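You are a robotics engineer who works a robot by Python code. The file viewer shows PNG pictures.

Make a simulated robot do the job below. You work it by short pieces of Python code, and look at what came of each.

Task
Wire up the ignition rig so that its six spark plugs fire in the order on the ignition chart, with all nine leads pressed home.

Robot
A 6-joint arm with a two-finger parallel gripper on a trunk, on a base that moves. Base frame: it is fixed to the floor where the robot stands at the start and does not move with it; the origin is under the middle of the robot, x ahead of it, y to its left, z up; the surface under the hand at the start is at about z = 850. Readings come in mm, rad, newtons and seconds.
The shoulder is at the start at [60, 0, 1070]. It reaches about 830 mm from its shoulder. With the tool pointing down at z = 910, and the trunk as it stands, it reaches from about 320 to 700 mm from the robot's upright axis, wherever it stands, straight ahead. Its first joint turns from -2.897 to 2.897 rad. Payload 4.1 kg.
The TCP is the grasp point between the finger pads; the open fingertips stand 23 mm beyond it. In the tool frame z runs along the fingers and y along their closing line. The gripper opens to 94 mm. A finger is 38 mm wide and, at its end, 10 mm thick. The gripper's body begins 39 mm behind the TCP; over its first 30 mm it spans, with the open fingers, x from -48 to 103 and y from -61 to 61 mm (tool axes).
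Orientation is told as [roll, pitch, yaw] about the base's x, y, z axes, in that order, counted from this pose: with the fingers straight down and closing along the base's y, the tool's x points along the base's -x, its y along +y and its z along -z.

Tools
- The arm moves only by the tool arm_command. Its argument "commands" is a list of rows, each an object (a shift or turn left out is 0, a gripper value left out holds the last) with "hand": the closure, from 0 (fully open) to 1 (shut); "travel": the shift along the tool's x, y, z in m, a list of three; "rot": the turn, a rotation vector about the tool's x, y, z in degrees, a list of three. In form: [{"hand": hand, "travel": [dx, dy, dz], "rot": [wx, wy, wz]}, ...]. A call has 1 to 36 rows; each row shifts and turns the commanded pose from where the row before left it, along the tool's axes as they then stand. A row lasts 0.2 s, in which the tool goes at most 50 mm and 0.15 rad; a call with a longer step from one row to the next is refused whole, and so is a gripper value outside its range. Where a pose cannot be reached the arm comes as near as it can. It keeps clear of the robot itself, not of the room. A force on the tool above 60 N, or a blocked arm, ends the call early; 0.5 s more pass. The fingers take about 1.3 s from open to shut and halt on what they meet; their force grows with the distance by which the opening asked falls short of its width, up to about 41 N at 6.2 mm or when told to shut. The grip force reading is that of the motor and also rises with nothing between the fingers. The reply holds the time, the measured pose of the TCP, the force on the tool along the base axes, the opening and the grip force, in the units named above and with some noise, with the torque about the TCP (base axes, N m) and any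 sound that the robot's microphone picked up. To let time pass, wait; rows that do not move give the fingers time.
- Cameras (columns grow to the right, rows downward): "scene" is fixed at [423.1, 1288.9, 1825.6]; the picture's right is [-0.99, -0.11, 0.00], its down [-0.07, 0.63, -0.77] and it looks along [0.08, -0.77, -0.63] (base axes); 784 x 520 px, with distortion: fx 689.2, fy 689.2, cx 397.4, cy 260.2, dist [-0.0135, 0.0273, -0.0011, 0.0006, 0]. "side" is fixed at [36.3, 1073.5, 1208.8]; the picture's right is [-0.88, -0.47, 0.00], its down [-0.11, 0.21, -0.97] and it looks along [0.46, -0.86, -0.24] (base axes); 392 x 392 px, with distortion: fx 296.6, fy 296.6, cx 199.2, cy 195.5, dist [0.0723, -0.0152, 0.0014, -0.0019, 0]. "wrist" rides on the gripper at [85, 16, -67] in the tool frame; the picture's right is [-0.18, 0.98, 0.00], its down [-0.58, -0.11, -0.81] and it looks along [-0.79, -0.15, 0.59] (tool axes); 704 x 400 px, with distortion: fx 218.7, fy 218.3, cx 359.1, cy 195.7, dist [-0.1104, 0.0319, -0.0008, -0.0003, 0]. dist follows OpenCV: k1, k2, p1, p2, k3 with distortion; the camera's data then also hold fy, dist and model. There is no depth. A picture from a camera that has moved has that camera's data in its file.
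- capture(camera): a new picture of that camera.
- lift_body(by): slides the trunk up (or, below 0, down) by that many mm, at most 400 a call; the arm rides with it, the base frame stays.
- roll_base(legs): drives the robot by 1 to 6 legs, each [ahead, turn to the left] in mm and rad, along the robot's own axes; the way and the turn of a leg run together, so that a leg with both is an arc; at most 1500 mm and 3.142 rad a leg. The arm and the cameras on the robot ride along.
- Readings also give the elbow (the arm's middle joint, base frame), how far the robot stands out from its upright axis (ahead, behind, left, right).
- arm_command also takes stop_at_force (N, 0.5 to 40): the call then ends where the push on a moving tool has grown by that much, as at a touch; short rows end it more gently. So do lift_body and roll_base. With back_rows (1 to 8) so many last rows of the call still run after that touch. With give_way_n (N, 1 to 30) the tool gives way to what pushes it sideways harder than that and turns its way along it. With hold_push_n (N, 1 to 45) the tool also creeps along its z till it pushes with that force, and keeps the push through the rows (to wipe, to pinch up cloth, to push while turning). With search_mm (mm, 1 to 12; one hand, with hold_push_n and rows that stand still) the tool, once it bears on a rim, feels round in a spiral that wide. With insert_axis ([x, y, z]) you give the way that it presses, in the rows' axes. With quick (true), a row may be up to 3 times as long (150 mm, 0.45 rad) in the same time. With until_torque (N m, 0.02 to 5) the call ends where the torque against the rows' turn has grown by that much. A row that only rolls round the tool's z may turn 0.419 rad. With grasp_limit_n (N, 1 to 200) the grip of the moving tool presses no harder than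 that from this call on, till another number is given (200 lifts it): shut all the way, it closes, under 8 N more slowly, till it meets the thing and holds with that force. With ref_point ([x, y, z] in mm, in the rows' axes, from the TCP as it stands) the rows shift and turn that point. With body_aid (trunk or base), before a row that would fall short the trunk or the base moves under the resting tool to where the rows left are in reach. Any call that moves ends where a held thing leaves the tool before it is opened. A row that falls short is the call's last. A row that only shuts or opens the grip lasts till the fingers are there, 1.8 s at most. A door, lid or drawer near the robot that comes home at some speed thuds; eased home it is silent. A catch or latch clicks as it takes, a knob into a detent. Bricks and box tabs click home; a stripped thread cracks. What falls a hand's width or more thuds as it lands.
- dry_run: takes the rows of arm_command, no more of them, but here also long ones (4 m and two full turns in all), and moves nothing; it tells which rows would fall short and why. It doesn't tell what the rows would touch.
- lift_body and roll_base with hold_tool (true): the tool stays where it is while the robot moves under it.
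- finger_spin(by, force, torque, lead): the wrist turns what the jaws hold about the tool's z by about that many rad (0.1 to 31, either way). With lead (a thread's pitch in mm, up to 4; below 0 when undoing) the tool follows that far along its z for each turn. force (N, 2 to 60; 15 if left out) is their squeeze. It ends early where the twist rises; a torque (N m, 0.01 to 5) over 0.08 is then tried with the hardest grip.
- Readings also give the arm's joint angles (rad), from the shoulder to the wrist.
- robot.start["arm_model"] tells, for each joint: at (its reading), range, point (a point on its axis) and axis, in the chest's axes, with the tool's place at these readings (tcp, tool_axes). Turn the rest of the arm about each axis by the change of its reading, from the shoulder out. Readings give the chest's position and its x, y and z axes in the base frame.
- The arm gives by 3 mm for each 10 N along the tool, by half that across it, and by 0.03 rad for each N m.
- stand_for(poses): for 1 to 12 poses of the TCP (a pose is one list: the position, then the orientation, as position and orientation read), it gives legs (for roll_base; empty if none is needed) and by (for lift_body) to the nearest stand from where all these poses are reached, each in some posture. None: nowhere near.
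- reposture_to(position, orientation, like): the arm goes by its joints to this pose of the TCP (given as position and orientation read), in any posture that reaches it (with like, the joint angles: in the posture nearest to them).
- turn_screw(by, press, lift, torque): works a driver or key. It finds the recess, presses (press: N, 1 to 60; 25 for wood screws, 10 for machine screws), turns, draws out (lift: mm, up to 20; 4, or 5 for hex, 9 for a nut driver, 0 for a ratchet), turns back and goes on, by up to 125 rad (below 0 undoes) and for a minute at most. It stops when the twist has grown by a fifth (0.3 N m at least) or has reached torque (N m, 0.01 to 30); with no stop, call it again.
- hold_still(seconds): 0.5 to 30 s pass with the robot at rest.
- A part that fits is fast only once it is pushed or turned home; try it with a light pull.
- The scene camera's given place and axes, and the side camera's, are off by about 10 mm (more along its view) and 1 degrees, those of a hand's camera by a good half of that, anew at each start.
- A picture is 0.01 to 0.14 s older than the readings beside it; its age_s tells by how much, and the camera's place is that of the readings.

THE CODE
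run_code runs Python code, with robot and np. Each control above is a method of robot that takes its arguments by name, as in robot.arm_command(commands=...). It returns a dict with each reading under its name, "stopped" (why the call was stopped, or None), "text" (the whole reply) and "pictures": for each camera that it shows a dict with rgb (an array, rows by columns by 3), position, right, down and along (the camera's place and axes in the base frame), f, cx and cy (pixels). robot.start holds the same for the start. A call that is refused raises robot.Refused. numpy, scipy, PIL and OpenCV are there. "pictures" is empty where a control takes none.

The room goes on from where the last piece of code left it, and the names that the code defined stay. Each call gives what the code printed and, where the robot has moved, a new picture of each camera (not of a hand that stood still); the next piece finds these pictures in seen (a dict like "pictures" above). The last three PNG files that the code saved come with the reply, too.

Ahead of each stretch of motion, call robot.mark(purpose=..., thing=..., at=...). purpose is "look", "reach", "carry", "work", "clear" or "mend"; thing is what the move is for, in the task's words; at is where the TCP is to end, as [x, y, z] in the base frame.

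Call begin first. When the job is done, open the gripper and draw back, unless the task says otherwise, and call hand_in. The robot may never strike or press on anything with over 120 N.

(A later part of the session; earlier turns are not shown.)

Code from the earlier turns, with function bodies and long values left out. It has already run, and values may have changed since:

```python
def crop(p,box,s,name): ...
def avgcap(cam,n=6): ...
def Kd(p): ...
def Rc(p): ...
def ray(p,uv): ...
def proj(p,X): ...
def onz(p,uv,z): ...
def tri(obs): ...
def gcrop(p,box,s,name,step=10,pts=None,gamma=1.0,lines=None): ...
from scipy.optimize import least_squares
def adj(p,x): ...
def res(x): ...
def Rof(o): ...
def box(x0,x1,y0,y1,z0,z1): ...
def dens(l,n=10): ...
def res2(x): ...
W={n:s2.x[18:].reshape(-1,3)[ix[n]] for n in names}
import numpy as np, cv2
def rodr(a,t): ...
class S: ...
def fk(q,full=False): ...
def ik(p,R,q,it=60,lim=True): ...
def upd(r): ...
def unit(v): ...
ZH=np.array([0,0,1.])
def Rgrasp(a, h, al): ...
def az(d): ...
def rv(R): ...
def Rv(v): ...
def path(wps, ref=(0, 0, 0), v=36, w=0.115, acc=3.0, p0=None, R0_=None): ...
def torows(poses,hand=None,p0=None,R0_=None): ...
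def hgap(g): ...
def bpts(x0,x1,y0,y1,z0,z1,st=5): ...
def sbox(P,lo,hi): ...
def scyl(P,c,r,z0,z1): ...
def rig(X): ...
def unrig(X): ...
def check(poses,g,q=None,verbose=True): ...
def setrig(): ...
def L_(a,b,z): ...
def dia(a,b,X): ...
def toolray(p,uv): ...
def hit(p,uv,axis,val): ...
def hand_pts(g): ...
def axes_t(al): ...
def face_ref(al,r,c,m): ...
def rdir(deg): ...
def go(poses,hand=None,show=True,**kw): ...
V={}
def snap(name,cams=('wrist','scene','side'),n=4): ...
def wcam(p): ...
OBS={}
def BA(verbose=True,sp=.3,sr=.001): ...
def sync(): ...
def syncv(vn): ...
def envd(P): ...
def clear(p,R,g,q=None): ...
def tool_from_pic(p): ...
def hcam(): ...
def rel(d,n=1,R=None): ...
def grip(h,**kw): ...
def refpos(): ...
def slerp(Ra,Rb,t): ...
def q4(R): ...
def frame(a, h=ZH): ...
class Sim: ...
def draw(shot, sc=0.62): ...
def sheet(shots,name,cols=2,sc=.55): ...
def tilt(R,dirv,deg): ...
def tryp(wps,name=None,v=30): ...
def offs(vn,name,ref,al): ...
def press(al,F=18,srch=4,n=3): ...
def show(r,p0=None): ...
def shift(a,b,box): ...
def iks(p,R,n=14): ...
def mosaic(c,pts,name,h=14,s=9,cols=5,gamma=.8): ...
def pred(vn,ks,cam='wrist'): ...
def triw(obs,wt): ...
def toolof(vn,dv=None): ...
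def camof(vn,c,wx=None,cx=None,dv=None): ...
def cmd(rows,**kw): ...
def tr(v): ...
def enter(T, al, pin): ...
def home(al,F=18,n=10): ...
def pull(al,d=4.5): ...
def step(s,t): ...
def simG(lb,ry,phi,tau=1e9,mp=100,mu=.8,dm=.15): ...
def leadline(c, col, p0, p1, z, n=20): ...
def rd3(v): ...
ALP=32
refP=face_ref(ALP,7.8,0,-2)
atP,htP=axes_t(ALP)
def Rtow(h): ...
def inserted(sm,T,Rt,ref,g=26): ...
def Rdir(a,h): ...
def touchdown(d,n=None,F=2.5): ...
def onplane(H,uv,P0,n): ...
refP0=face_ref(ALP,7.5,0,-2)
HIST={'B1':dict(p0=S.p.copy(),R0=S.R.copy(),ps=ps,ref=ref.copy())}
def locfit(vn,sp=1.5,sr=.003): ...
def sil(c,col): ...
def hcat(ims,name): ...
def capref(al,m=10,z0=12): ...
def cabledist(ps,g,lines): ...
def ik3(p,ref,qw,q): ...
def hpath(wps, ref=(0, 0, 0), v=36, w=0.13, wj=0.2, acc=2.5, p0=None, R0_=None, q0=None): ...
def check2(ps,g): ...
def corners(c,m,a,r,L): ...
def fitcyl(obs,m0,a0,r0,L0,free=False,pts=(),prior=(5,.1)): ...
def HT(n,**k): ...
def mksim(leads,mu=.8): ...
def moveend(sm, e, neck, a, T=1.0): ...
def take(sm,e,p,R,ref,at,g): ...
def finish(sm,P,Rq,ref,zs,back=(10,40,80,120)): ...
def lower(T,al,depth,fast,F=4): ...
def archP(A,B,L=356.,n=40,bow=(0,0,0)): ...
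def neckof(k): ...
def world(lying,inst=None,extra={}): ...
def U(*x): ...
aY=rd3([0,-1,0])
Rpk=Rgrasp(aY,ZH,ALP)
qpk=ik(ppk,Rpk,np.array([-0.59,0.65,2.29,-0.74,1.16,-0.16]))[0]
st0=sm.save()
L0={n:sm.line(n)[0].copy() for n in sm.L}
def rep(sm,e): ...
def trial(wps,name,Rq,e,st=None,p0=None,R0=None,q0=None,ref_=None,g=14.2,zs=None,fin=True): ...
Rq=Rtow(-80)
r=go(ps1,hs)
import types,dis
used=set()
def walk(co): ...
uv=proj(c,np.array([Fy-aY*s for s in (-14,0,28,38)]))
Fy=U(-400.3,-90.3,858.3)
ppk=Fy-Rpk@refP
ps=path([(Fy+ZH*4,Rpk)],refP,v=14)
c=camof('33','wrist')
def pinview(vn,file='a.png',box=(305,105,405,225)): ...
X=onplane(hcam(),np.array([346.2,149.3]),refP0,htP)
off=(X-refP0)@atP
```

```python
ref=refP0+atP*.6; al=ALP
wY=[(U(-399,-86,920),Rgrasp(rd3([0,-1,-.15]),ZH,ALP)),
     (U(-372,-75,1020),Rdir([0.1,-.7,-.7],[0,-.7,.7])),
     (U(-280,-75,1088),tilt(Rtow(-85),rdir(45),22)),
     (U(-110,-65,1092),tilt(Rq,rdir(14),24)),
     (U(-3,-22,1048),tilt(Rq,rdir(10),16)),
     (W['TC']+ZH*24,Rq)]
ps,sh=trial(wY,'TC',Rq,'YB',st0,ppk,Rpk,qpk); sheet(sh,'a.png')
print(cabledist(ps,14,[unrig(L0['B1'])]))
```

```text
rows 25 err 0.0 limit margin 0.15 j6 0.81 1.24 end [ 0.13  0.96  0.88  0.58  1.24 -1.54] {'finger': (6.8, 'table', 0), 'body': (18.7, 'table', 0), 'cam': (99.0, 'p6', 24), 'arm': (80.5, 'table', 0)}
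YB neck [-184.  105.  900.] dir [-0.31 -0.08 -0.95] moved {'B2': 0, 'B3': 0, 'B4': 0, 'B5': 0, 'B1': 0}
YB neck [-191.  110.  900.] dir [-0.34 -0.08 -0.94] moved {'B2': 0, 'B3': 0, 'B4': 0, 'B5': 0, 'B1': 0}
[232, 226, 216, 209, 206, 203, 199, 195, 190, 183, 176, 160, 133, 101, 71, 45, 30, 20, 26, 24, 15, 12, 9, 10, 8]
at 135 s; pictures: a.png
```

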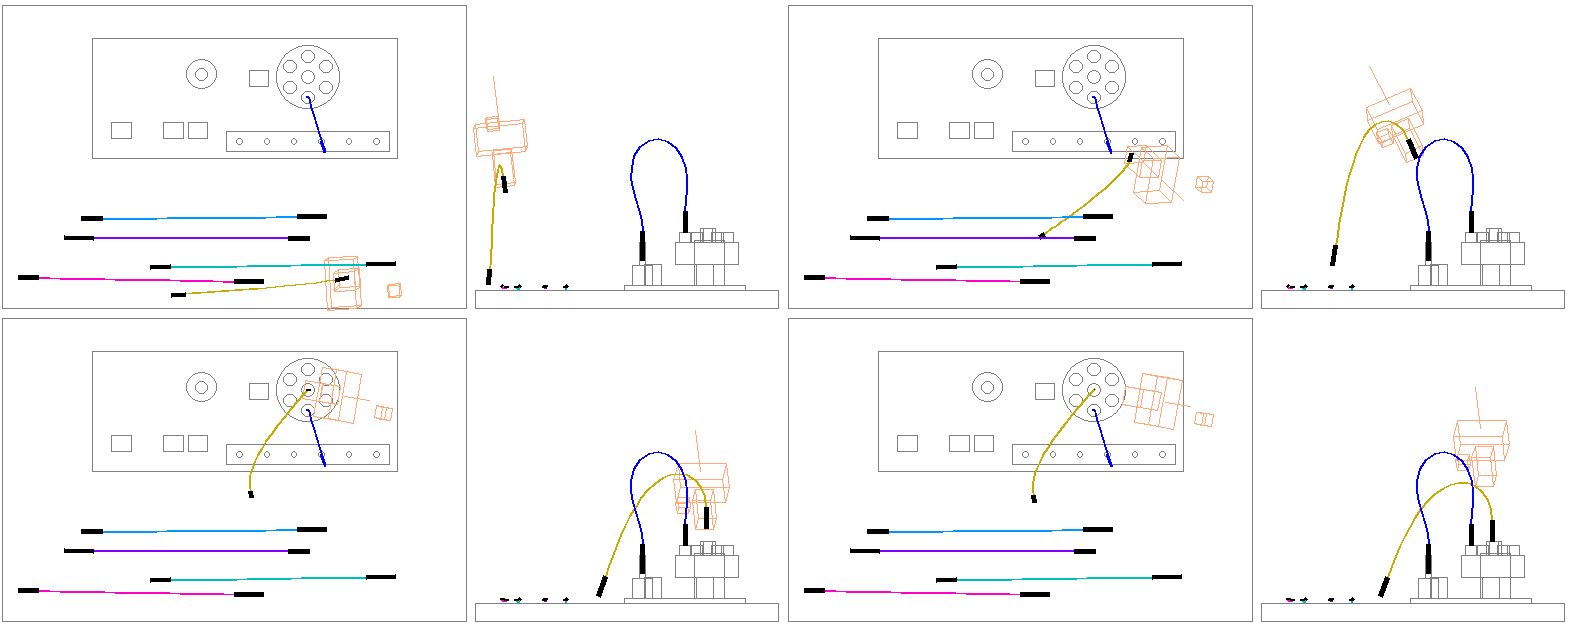

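```python
sync(); ps=hpath(wY,ref); assert check2(ps,14.2)
HIST['Y']=dict(p0=S.p.copy(),R0=S.R.copy(),ps=ps,ref=ref.copy())
robot.mark(purpose='carry',thing='yellow lead to the centre tower',at=(W['TC']-Rq@ref).tolist())
r=go(ps); snap('35')
pp=pred('35',['T1','T2','T3','T4','T5','TC','coil']); print(pp)
Hh=hcam(); gcrop(V['35']['wrist'],(260,20,440,180),6,'a.png',pts=list(pp.values())+[proj(Hh,ref+atP*14)],gamma=.8)
```

```text
rows 25 err 0.0 limit margin 0.16 j6 0.81 1.24 end [ 0.13  0.96  0.88  0.58  1.24 -1.54] {'finger': (6.1, 'table', 0), 'body': (18.2, 'table', 0), 'cam': (99.5, 'p6', 24), 'arm': (80.1, 'table', 0)}
t 140.3 p [ 694.7    8.5 1019.2] err [-2.91  0.79  2.75] [ 0.1  -0.14  0.15] F [ 0.2 -0.2 -0.1] M [-0.02, 0.01, 0.01] gap 14.4 gf 41.1 q [ 0.13  0.95  0.89  0.58  1.24 -1.54] cz 1069.3 | None ["joints allow a turn about the tool's z of: [4.538, -1.396]"]
{'T1': array([381.59, 106.35]), 'T2': array([332.36, 118.48]), 'T3': array([283.81, 106.99]), 'T4': array([273.37,  69.24]), 'T5': array([346.64,  41.97]), 'TC': array([338.44, 101.66]), 'coil': array([390.7 , 162.84])}
at 143 s; pictures: scene, wrist, side, a.png
```

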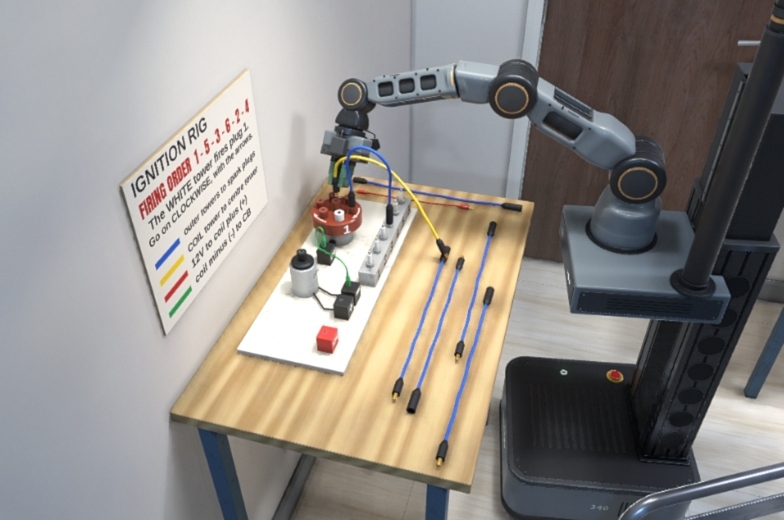

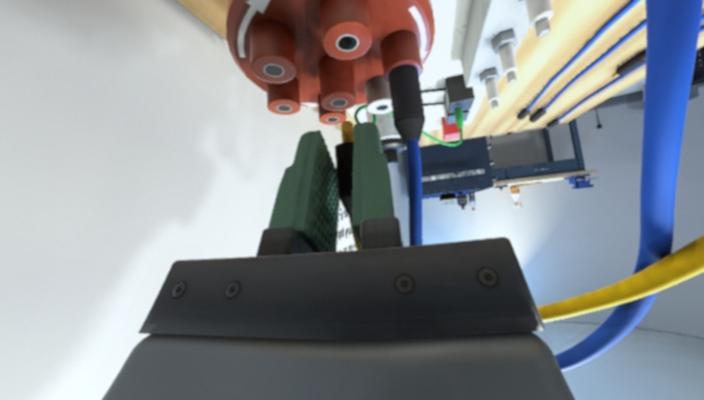

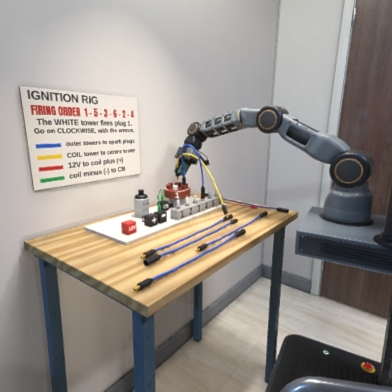

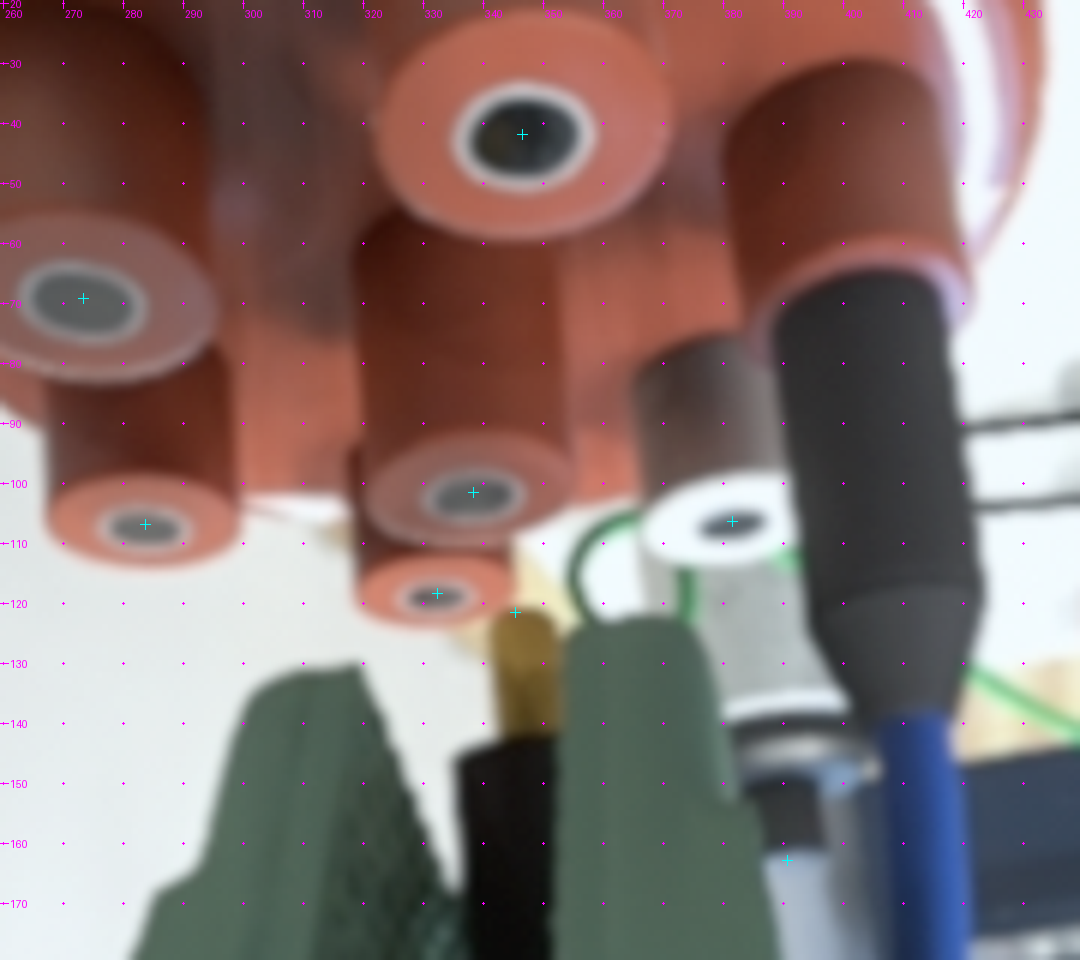

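```python
c=camof('35','scene'); c2=camof('35','side')
a=gcrop(c,(315,130,475,280),6,None,step=10); b=gcrop(c2,(160,130,250,230),9,None,step=10); hcat([a,b],'a.png')
gcrop(V['35']['wrist'],(500,0,704,400),2.5,'b.png',step=20)
```

```text
at 143 s; pictures: a.png, b.png
```

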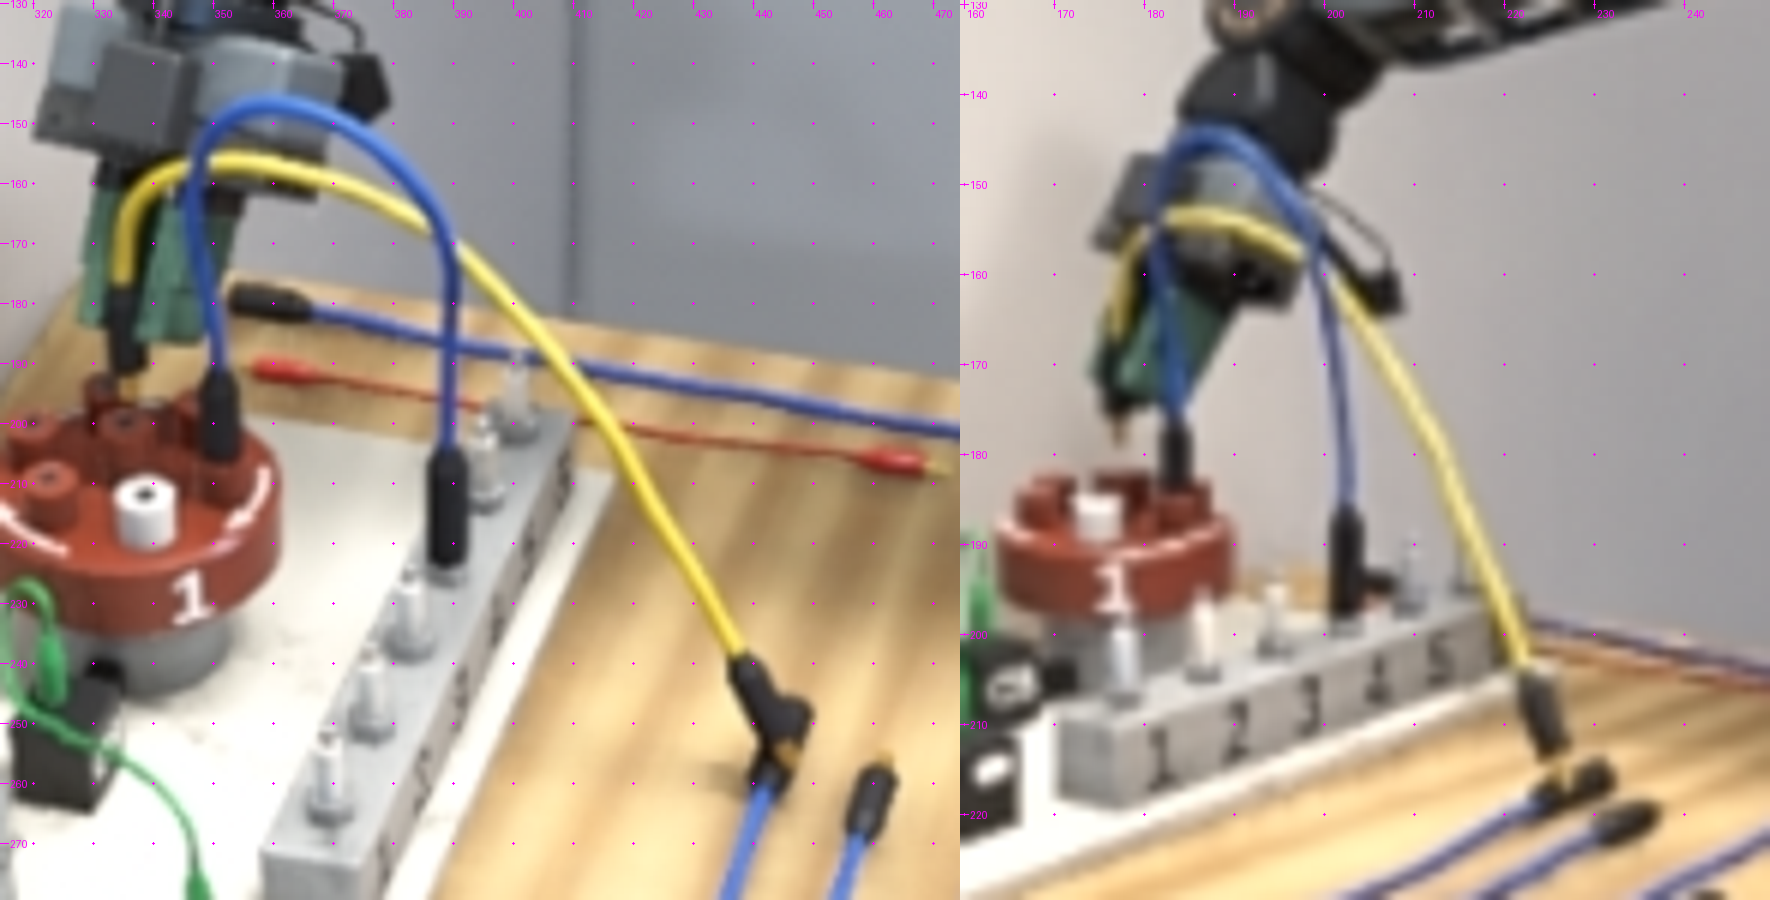

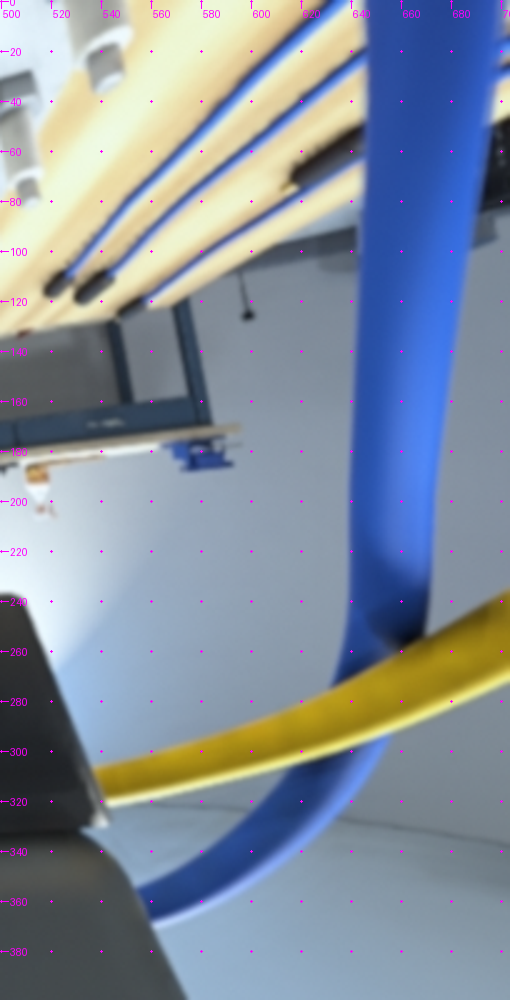

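```python
c=camof('35','scene'); c2=camof('35','side')
for nm,a,b in [('neck',(437.6,239),(222.6,204)),('face',(444,252.5),(225.3,212.8)),('tip',(446.3,257),(226.5,217)),('cross',(390,170.5),(199.5,159.3)),('B1apex',(359,146.7),(187,144.7))]:
    X,e=tri([(c,np.array(a)),(c2,np.array(b))]); print(nm,rig(X),e)
print(rig(S.p+S.R@ref))
res=[]
for phi in (.3,.15,.05):
    PHI=phi
    sm=world(['Y','B2']); h=HIST['Y']; take(sm,'YA',h['p0'],h['R0'],h['ref'],atP,14.2); sm.run(h['ps']); sm.step(2.5); print(phi,sm.end('YB'))
    res.append((sm.line('Y')[0].copy(),sm.line('B1')[0].copy()))
PHI=.3
Ls=[x for r_ in res for x in r_]
a=gcrop(c,(315,130,475,280),5,None,step=0,lines=[proj(c,unrig(L)) for L in Ls]); b=gcrop(c2,(160,130,250,230),7.5,None,step=0,lines=[proj(c2,unrig(L)) for L in Ls]); hcat([a,b],'a.png')
```

```text
neck [-239.35   10.71  911.4 ] [array([ 0.1, -0.1]), array([-0.1,  0.1])]
face [-256.46   16.77  881.73] [array([ 0.1, -0.1]), array([-0.1,  0.1])]
tip [-260.81   12.75  865.84] [array([-0.2,  0.2]), array([ 0.1, -0.1])]
cross [-131.67   15.34 1071.15] [array([-0.1,  0.1]), array([ 0.1, -0.1])]
B1apex [ -68.3    17.72 1121.23] [array([ 0.9, -0.8]), array([-0.5,  0.4])]
[ -2.99   0.37 991.08]
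0.3 (array([-186.35,  106.76,  900.25]), array([-0.33, -0.05, -0.94]))
0.15 (array([-208.46,   98.07,  898.78]), array([-0.39,  0.12, -0.91]))
0.05 (array([-217.16,   81.15,  898.64]), array([-0.39,  0.13, -0.91]))
at 143 s; pictures: a.png
```

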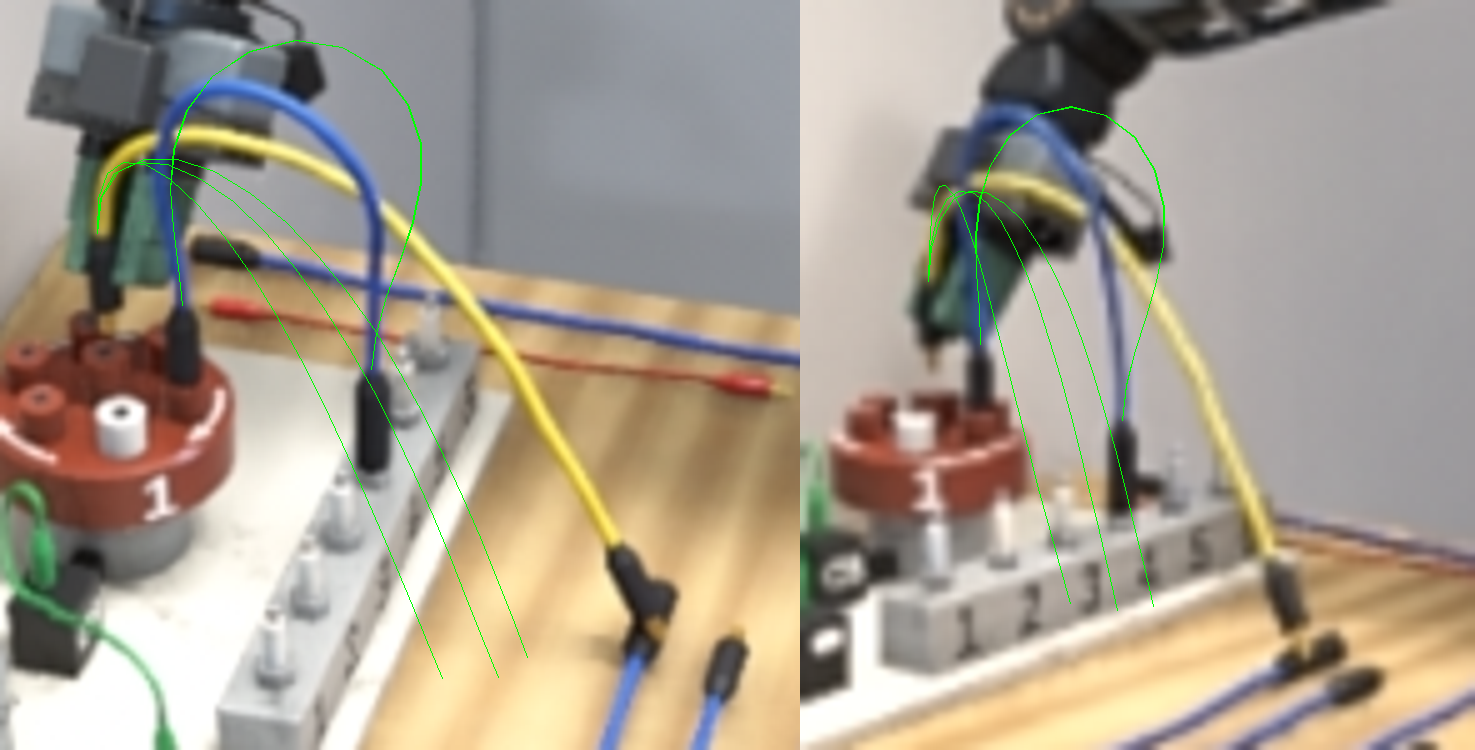

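```python
OBS[('35','wrist')]={'T1':(381.3,106.8),'T2':(332.2,119),'T3':(283.6,107.6),'T4':(273.2,70),'T5':(346.9,42.2),'TC':(338.5,102.2)}
locfit('35'); T=offs('35','TC',ref+np.array([0,.4,0]),al)
robot.mark(purpose='work',thing='yellow lead into the centre tower',at=(S.p+S.R@T).tolist())
sync(); enter(T,al,14); r=press(al,F=26,srch=3)
```

```text
dv [ 0.12  0.19 -0.43  0.    0.04  0.04] res [0.3, -0.0, 0.1, -0.1, 0.1, -0.1, -0.0, -0.2, -0.2, 0.3, -0.1, -0.0]
TC along 26.37  toward hand 0.13  y -3.36 | tool(fit)-reading [ 0.12  0.19 -0.43]
t 145.1 moved [  4.45   1.25 -13.1 ] F [-2.06  0.16  0.8 ] M [-0.02  0.02  0.05] gap 14.4 ["stopped in row 7: the force on the tool changed by as much as was asked; the commanded pose now lies on the row's line, as far along as the tool got"]
left to home 13.3
moved [ -1.69  -3.22 -14.1 ] F [-4.14 -1.91  3.1 ] M [0.02, 0.14, 0.06] gap 14.4 t 150.9
mean force: [-2.64, -1.45, 8.28]
joints allow a turn about the tool's z of: [4.538, -1.222]
the tool went since the first touch: [-2.4, -1.7, -13.7]
heard: snap
stopped in row 3: it sank and bears again, or is held from two sides; the commanded pose is now the measured one
at 151 s; pictures: scene, wrist, side
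```

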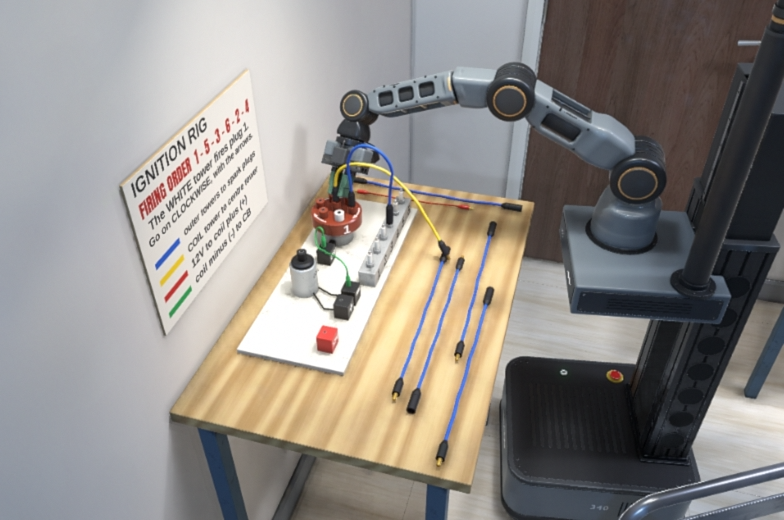

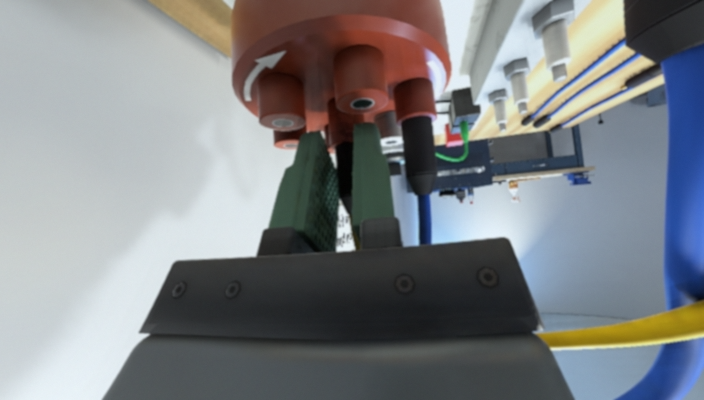

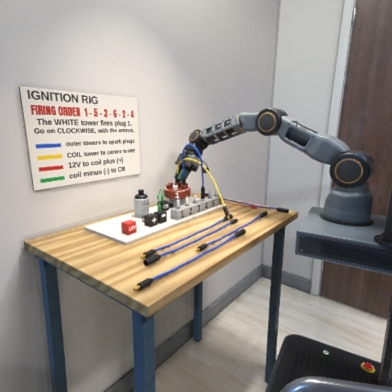

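```python
def check_release(name,thing,g=23):
    robot.mark(purpose='work',thing=thing+' (light pull check)',at=S.p.tolist())
    p0=S.p.copy(); pull(al,4.5); at,_=axes_t(al); f=S.F@(S.R@at); mv=-(S.p-p0)@(S.R@at); print('pull %.1f N, moved %.1f'%(f,mv))
    if f>4 and mv<3:
        S.done.add(name); robot.mark(purpose='clear',thing=thing,at=S.p.tolist()); grip(hgap(g)); return True
    print('NOT HOLDING?'); return False
check_release('TC','yellow lead in the centre tower')
snap('36'); c=camof('36','scene'); c2=camof('36','side')
a=gcrop(c,(420,225,470,275),16,None,step=5,gamma=.7); b=gcrop(c2,(210,192,245,227),23,None,step=5,gamma=.7); hcat([a,b],'a.png')
```

```text
t 151.7 moved [-0.03  0.2   0.2 ] F [-2.14 -1.78 -3.9 ] M [-0.18  0.05  0.04] gap 14.4 ['mean force: [-2.19, -2.23, -4.47]']
pull 3.8 N, moved 0.2
NOT HOLDING?
at 152 s; pictures: scene, wrist, side, a.png
```

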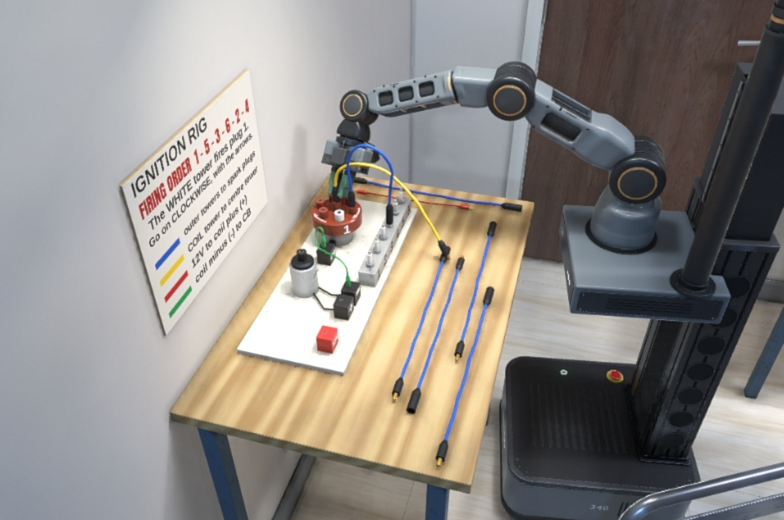

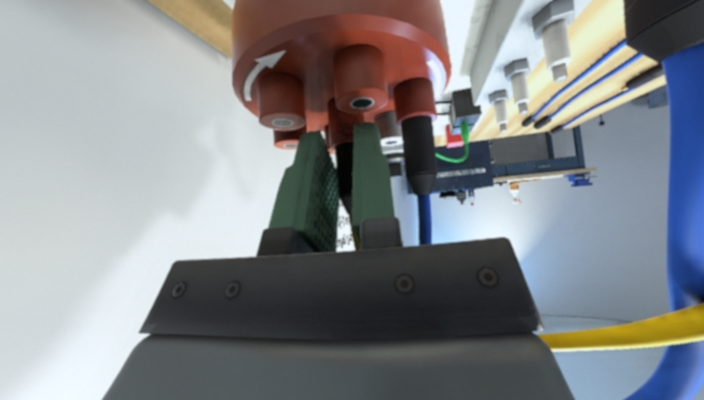

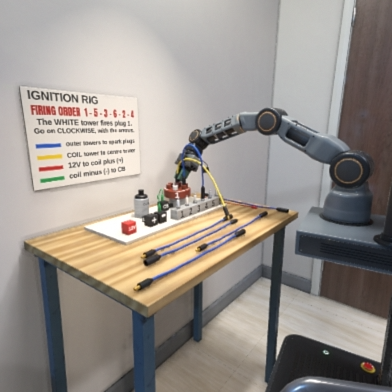

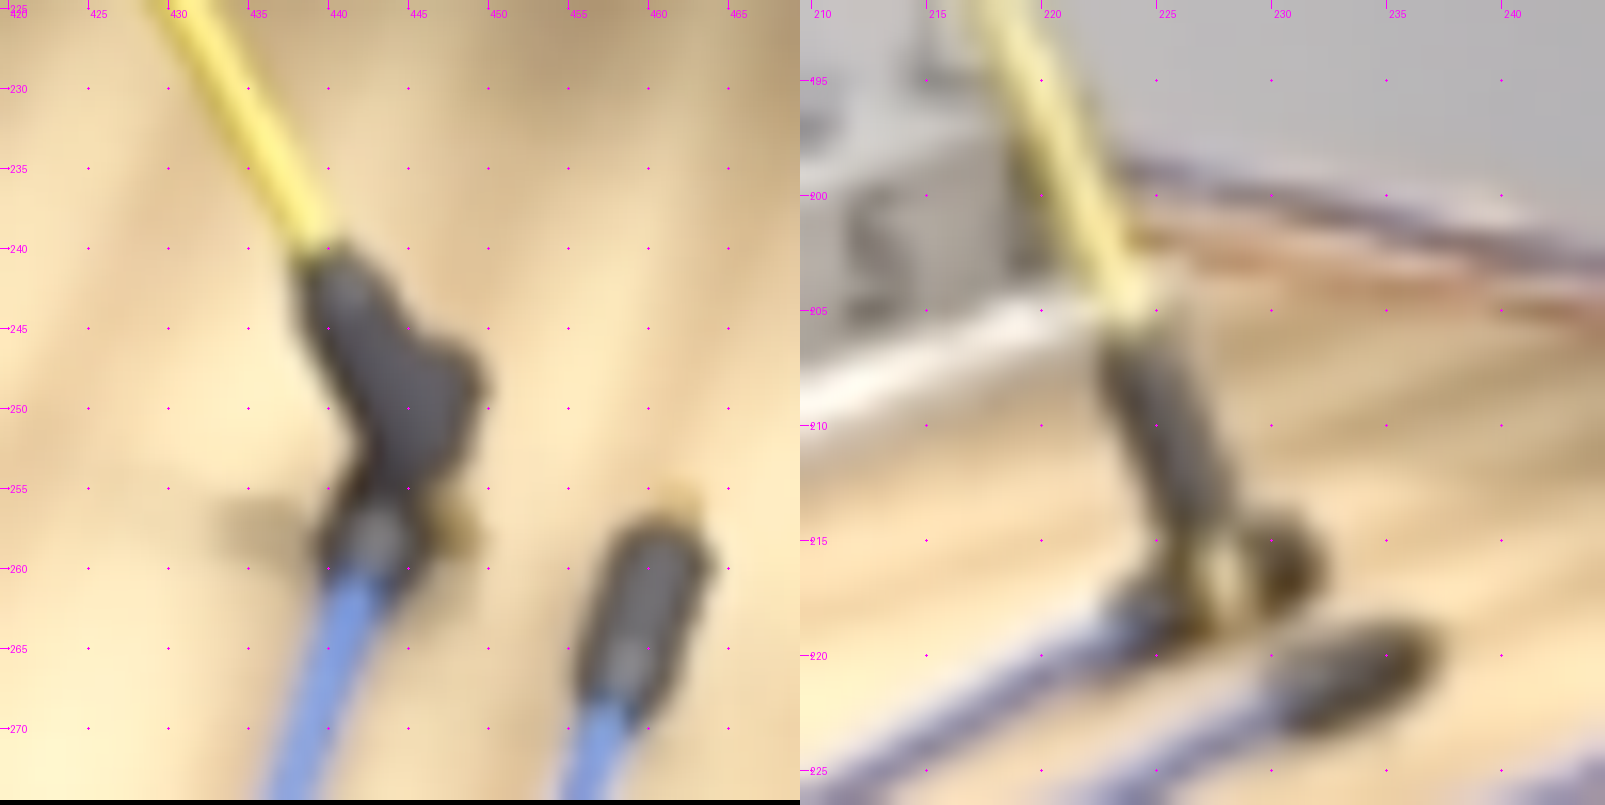

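```python
S.done.add('TC')
def fitconn(obs,L,ss,x0,a0):
    # obs: (cam, index in ss, pixel, sigma); ss: distances from the neck
    def f(x):
        a=unit(x[3:]); return np.concatenate([(proj(c_,x[:3]+a*ss[i])-np.array(uv))/sg for c_,i,uv,sg in obs]+[[(np.linalg.norm(x[3:])-1)*10]])
    s=least_squares(f,np.r_[x0,a0],x_scale=[1,1,1,.02,.02,.02]); print('res',s.fun.round(1)); return s.x[:3],unit(s.x[3:])
nk,aF=fitconn([(c,0,(439.4,240.6),.5),(c2,0,(223.9,205.8),.5),(c2,1,(226.7,214.6),.6),(c,2,(448,258.3),.6),(c2,2,(228.2,218.5),.7),(c,3,(442.3,246.3),.6)],38,[0,38,51,17],U(-242,10,905),rd3([-.4,0,-.9]))
print(rig(nk),S.Rr.T@aF,rig(nk+aF*38),rig(nk+aF*52))
for al_ in (45,50,55,60):
  for hh in (0,20,40):
    Rg=Rgrasp(aF,rdir(hh),al_); rf=capref(al_,m=4,z0=12); p=nk+aF*38-Rg@rf
    Rq=Rgrasp(-ZH,rdir(hh),al_); pq=W['coil']-Rq@rf
    print(al_,hh,rf,np.round(iks(p,Rg,8),2).tolist(),'|',np.round(iks(pq,Rq,8),2).tolist(),clear(pq,Rq,15))
print(S.q)
```

```text
res [ 0.1 -0.3 -0.5 -0.5  0.5  0.9 -0.1 -0.1 -0.1 -0.1  0.   0.3 -0. ]
[-242.81    7.84  905.55] [-0.42 -0.01 -0.91] [-258.71    7.31  871.04] [-264.57    7.12  858.33]
45 0 [17.83  0.   29.83] [[-0.26, 0.38, 2.24, -0.69, 0.25, 1.07]] | [[-0.41, 0.95, 1.02, -0.75, 0.6, 1.09], [-0.41, 0.95, 1.02, 2.39, -0.6, -2.06]] [(4.0, 'finger', 'coil'), (61.1, 'body', 'coil'), (46.3, 'cam', 'minusplug')]
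45 20 [17.83  0.   29.83] [[-0.37, 0.46, 2.13, -0.8, 0.58, 1.54], [-0.37, 0.46, 2.13, 2.34, -0.58, -1.6]] | [[-0.46, 1.12, 0.71, -0.79, 0.97, 1.33], [-0.46, 1.12, 0.71, 2.35, -0.97, -1.81]] [(4.0, 'finger', 'coil'), (61.1, 'body', 'coil'), (56.8, 'cam', 'minusplug')]
45 40 [17.83  0.   29.83] [[-0.42, 0.57, 1.97, -0.71, 0.88, 1.76], [-0.42, 0.57, 1.97, 2.43, -0.88, -1.38]] | [] [(4.0, 'finger', 'coil'), (61.1, 'body', 'coil'), (73.6, 'cam', 'plus')]
50 0 [19.63  0.   28.47] [[-0.28, 0.37, 2.29, -1.2, 0.21, 1.6], [-0.28, 0.37, 2.29, 1.94, -0.21, -1.55]] | [[-0.42, 0.93, 1.1, -0.97, 0.54, 1.3], [-0.42, 0.93, 1.1, 2.17, -0.54, -1.84]] [(4.0, 'finger', 'coil'), (59.0, 'body', 'coil'), (36.4, 'cam', 'minusplug')]
50 20 [19.63  0.   28.47] [[-0.4, 0.46, 2.17, -0.99, 0.57, 1.74], [-0.4, 0.46, 2.17, 2.15, -0.57, -1.4]] | [[-0.48, 1.1, 0.79, -0.93, 0.93, 1.45], [-0.48, 1.1, 0.79, 2.21, -0.93, -1.69]] [(4.0, 'finger', 'coil'), (59.0, 'body', 'coil'), (48.9, 'cam', 'minusplug')]
50 40 [19.63  0.   28.47] [[-0.46, 0.58, 1.99, -0.82, 0.9, 1.87], [-0.45, 0.58, 1.99, 2.32, -0.9, -1.27]] | [] [(4.0, 'finger', 'coil'), (59.0, 'body', 'coil'), (63.2, 'cam', 'plus')]
55 0 [21.19  0.   26.84] [[-0.3, 0.37, 2.34, -1.75, 0.24, 2.16], [-0.3, 0.37, 2.34, 1.39, -0.24, -0.99]] | [[-0.43, 0.92, 1.16, -1.22, 0.51, 1.55], [-0.43, 0.92, 1.16, 1.92, -0.51, -1.6]] [(4.0, 'finger', 'coil'), (56.8, 'body', 'coil'), (26.4, 'cam', 'minusplug')]
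55 20 [21.19  0.   26.84] [[-0.43, 0.46, 2.2, -1.18, 0.59, 1.94], [-0.43, 0.46, 2.2, 1.96, -0.59, -1.2]] | [[-0.49, 1.08, 0.85, -1.07, 0.91, 1.58], [-0.49, 1.08, 0.85, 2.07, -0.91, -1.56]] [(4.0, 'finger', 'coil'), (56.8, 'body', 'coil'), (41.4, 'cam', 'minusplug')]
55 40 [21.19  0.   26.84] [[-0.49, 0.59, 2.01, -0.93, 0.92, 1.98], [-0.49, 0.59, 2.01, 2.21, -0.92, -1.16]] | [] [(4.0, 'finger', 'coil'), (56.8, 'body', 'coil'), (52.4, 'cam', 'plus')]
60 0 [22.48  0.   24.98] [[-0.32, 0.38, 2.38, -2.1, 0.33, 2.52], [-0.32, 0.38, 2.38, 1.04, -0.33, -0.62]] | [[-0.44, 0.91, 1.22, -1.48, 0.52, 1.8], [-0.44, 0.91, 1.22, 1.66, -0.52, -1.34]] [(4.0, 'finger', 'coil'), (54.5, 'body', 'coil'), (15.9, 'cam', 'minusplug')]
60 20 [22.48  0.   24.98] [[-0.46, 0.47, 2.23, -1.35, 0.63, 2.13], [-0.46, 0.47, 2.23, 1.79, -0.63, -1.01]] | [[-0.5, 1.08, 0.9, -1.21, 0.91, 1.71], [-0.5, 1.08, 0.9, 1.93, -0.91, -1.43]] [(4.0, 'finger', 'coil'), (54.5, 'body', 'coil'), (34.7, 'cam', 'plus')]
60 40 [22.48  0.   24.98] [[-0.51, 0.61, 2.03, -1.03, 0.95, 2.08], [-0.51, 0.61, 2.03, 2.12, -0.95, -1.06]] | [] [(4.0, 'finger', 'coil'), (54.5, 'body', 'coil'), (41.2, 'cam', 'plus')]
[ 0.14  0.97  0.94  0.64  1.17 -1.62]
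at 152 s; pictures: none, as the robot has not moved
```

```python
ALF=48; refF=capref(ALF,m=3,z0=12); Rg=Rgrasp(aF,rdir(15),ALF); Ff=nk+aF*38; print(refF)
B1real=archP(neckof('T6'),neckof('p4'),bow=(0,35,0))
Yreal=np.array([[0,0,1002],[-8,5,1050],[-40,8,1080],[-90,10,1078],[-135,12,1050],[-185,10,995],[-220,9,945],[-243,8,906]],float)
sync(); pr=S.p+S.R@refF; Rs=S.R.copy()
wps=[(pr-Rs[:,2]*45,Rs),(U(-50,-95,1050),.12),(U(-190,-85,1040),.5),(U(-280,-15,975),.93),(Ff-Rg[:,2]*48,Rg,np.array([-0.37,0.46,2.13,-0.8,0.58,1.54]))]
ps=hpath(wps,refF); gs=[23]*4+[36]*(len(ps)-4); ok=check2(ps,gs); cd=cabledist(ps,36,[unrig(B1real),unrig(Yreal)]); print(cd)
print([tuple(rig(p).round().astype(int)) for p,R in ps])
```

```text
[18.19  0.   28.38]
rows 23 err 0.0 limit margin 0.28 j6 0.58 1.23 end [-0.42  0.3   2.22 -0.8   0.58  1.48] {'finger': (2.6, 'TCboot', 0), 'body': (47.3, 'TCboot', 0), 'cam': (82.7, 'p6', 0), 'arm': (107.7, 'wall', 0)}
[2, 7, 25, 44, 56, 60, 57, 49, 43, 41, 45, 52, 59, 58, 57, 55, 53, 51, 48, 39, 25, 20, 20]
[(-4, -26, 998), (-6, -37, 1015), (-14, -57, 1043), (-25, -75, 1065), (-36, -87, 1079), (-50, -93, 1083), (-66, -93, 1083), (-84, -93, 1081), (-103, -92, 1080), (-123, -90, 1078), (-143, -87, 1076), (-163, -83, 1073), (-181, -78, 1071), (-197, -73, 1067), (-213, -66, 1062), (-228, -57, 1055), (-243, -48, 1047), (-257, -38, 1037), (-269, -25, 1023), (-276, -8, 1002), (-275, 9, 972), (-272, 18, 954), (-271, 21, 947)]
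at 152 s; pictures: none, as the robot has not moved
```

```python
robot.mark(purpose='clear',thing='yellow lead in the centre tower',at=S.p.tolist()); grip(hgap(23))
robot.mark(purpose='reach',thing='yellow lead (free end, for the coil)',at=(Ff-Rg@refF).tolist())
r=go(ps,[hgap(g) for g in gs]); snap('37')
c=camof('37','wrist'); pts=list(corners(c,Ff,aF,7.5,28))+[proj(c,Ff+aF*14),proj(c,nk)]; print(np.round(pts,1))
gcrop(c,(310,90,410,230),7,'a.png',step=5,pts=pts,gamma=.7)
c1=camof('37','scene'); c2=camof('37','side')
a=gcrop(c1,(420,225,470,275),12,None,step=5,gamma=.7); b=gcrop(c2,(210,192,245,227),17,None,step=5,gamma=.7); hcat([a,b],'b.png')
```

```text
gap 23.1 gf 0.1 F [-0.1  0.   0.5] p [697.1   6.6 992.2] None []
t 157.9 p [443.6  91.  947.8] err [ 2.38 -1.76  0.36] [ 0.31 -0.2  -0.09] F [ 0.   0.1 -1.2] M [-0.01, 0.04, -0.01] gap 36.3 gf 0.0 q [-0.41  0.3   2.21 -0.79  0.57  1.48] cz 1070.7 | None ["joints allow a turn about the tool's z of: [1.396, -4.363]"]
[[328.8  72.5]
 [353.7  68.8]
 [336.1 119.7]
 [360.5 116.1]
 [337.7  46.9]
 [350.7 134.5]]
at 158 s; pictures: scene, wrist, side, a.png, b.png
```

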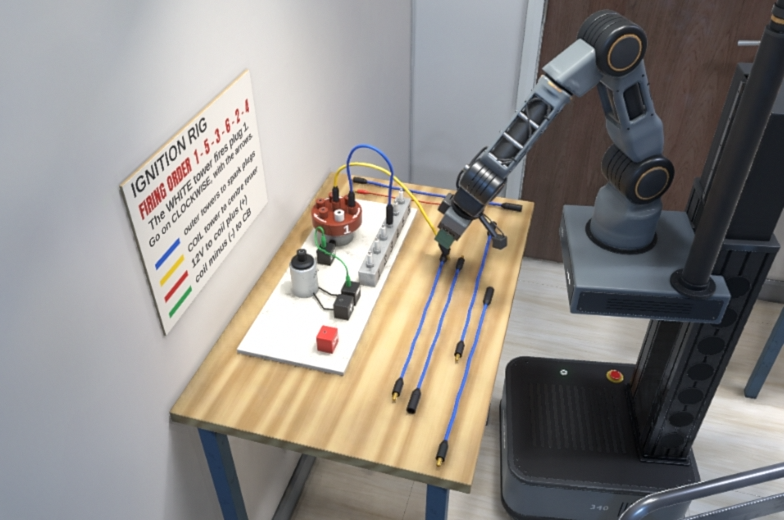

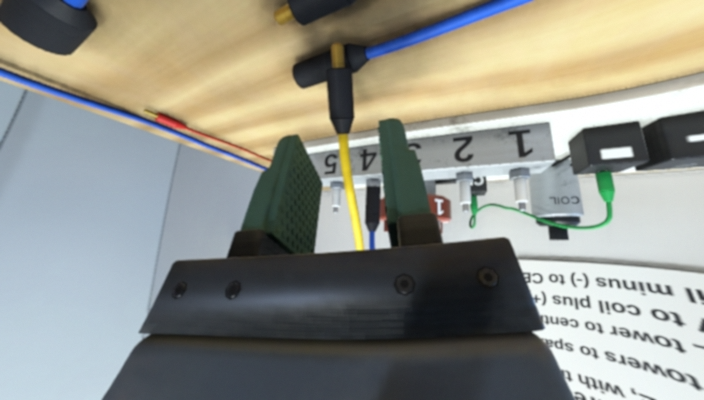

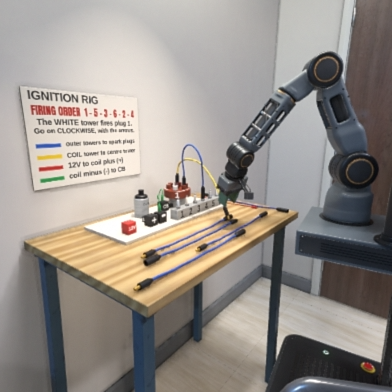

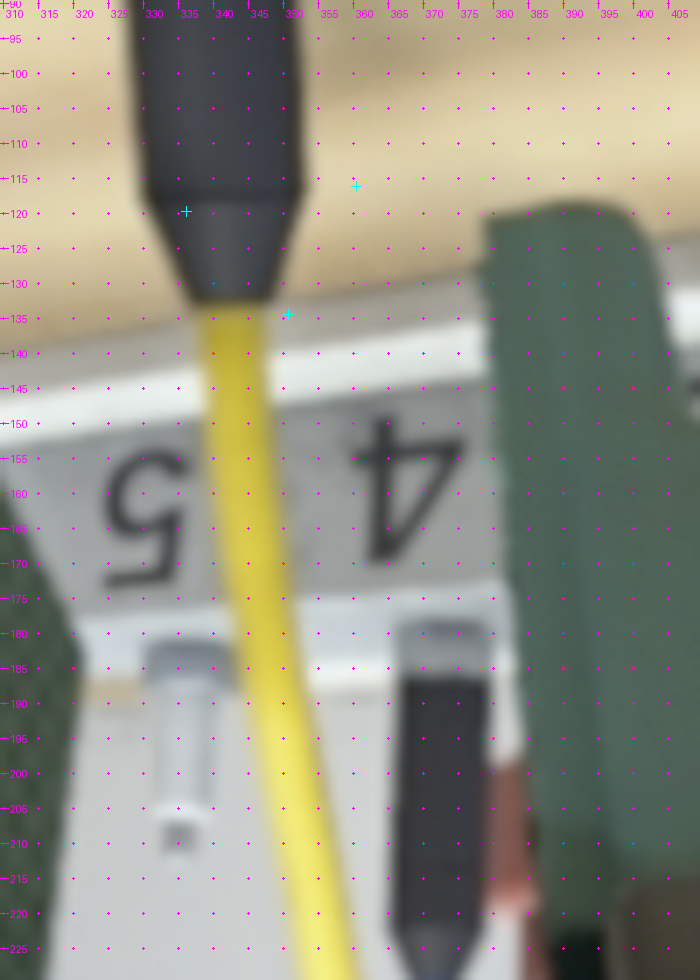

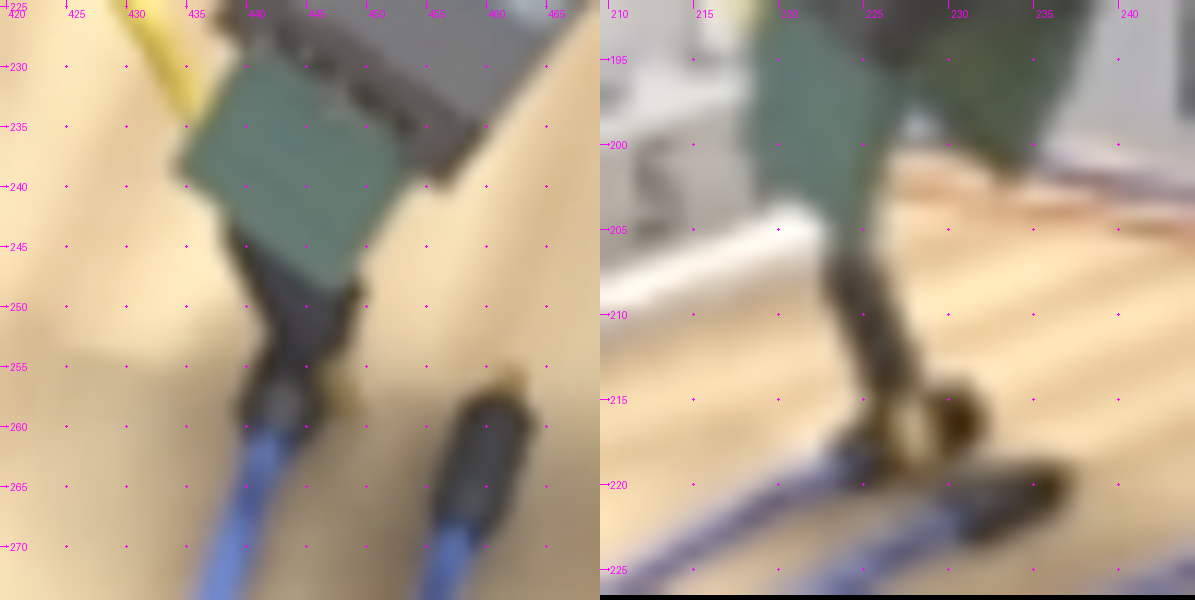

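```python
gcrop(c,(305,30,380,145),9,'a.png',step=5,pts=pts,gamma=.55)
```

```text
at 158 s; pictures: a.png
```

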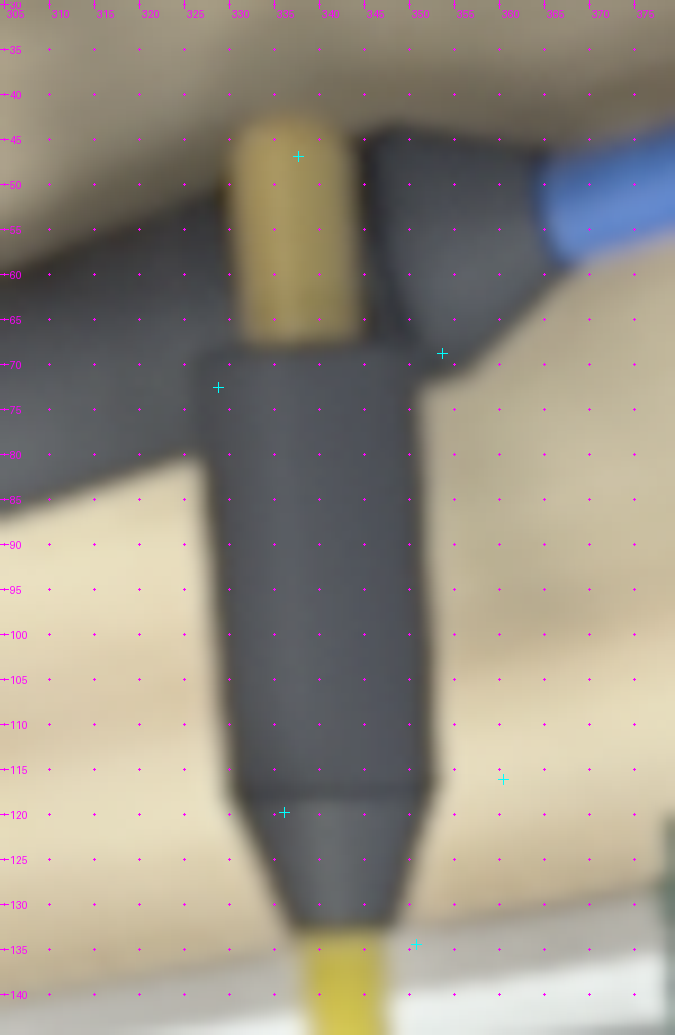

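```python
cs,cd_=camof('36','scene'),camof('36','side')
ptsF=[(c,-14,np.array((337,43.8)),.8),(c,38,np.array((342.5,133)),.6),(cs,38,np.array((439.4,240.6)),.6),(cd_,38,np.array((223.9,205.8)),.6),(cd_,0,np.array((226.7,214.6)),.7),(cs,-13,np.array((448,258.3)),.7),(cd_,-13,np.array((228.2,218.5)),.8)]
obsF=[(c,[(326.2,69.3),(350.8,67.8),(329.3,118.3),(353.3,116.8)])]
m,a2,_,_=fitcyl(obsF,Ff,aF,7.4,28,pts=ptsF); print(rig(m),S.Rr.T@a2)
Rg=Rgrasp(a2,rdir(15),ALF); print(np.degrees(rv(S.R.T@Rg)),S.R.T@(m-Rg@refF-S.p))
robot.mark(purpose='reach',thing='yellow lead (free end, for the coil)',at=(m-Rg@refF).tolist())
sync(); ps=path([(m-Rg[:,2]*26,Rg),(m,Rg)],refF,v=16); check(ps,30); r=go(ps,hgap(30)); snap('38',('wrist',))
c38=camof('38','wrist'); gcrop(c38,(300,70,400,210),7,'a.png',step=5,pts=list(corners(c38,m,a2,7.4,28))+[proj(c38,m+a2*14),proj(c38,m-a2*38)],gamma=.6)
```

```text
fit rms 0.65
[-259.38    5.69  869.69] [-0.46  0.12 -0.88]
[-6.3   4.81  2.45] [ 1.43 -5.22 50.21]
rows 7 ikerr 0.0 max dq 0.10 qmin [-0.39  0.3   2.21 -0.78  0.35  1.3 ] qmax [-0.28  0.41  2.23 -0.64  0.55  1.46] end [-0.28  0.41  2.21 -0.72  0.35  1.37] {'finger': (23.8, 'table', 6), 'body': (79.3, 'table', 6), 'cam': (74.6, 'table', 6), 'arm': (153.1, 'p4', 6)}
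t 159.7 p [455.3  75.2 903. ] err [-1.41  2.34  0.47] [-0.07 -0.2   0.32] F [ 0.4  0.2 -0.8] M [0.03, 0.0, -0.03] gap 30.1 gf 0.1 q [-0.28  0.4   2.21 -0.72  0.35  1.37] cz 1070.7 | None ["joints allow a turn about the tool's z of: [1.571, -4.363]"]
at 160 s; pictures: scene, wrist, side, a.png
```

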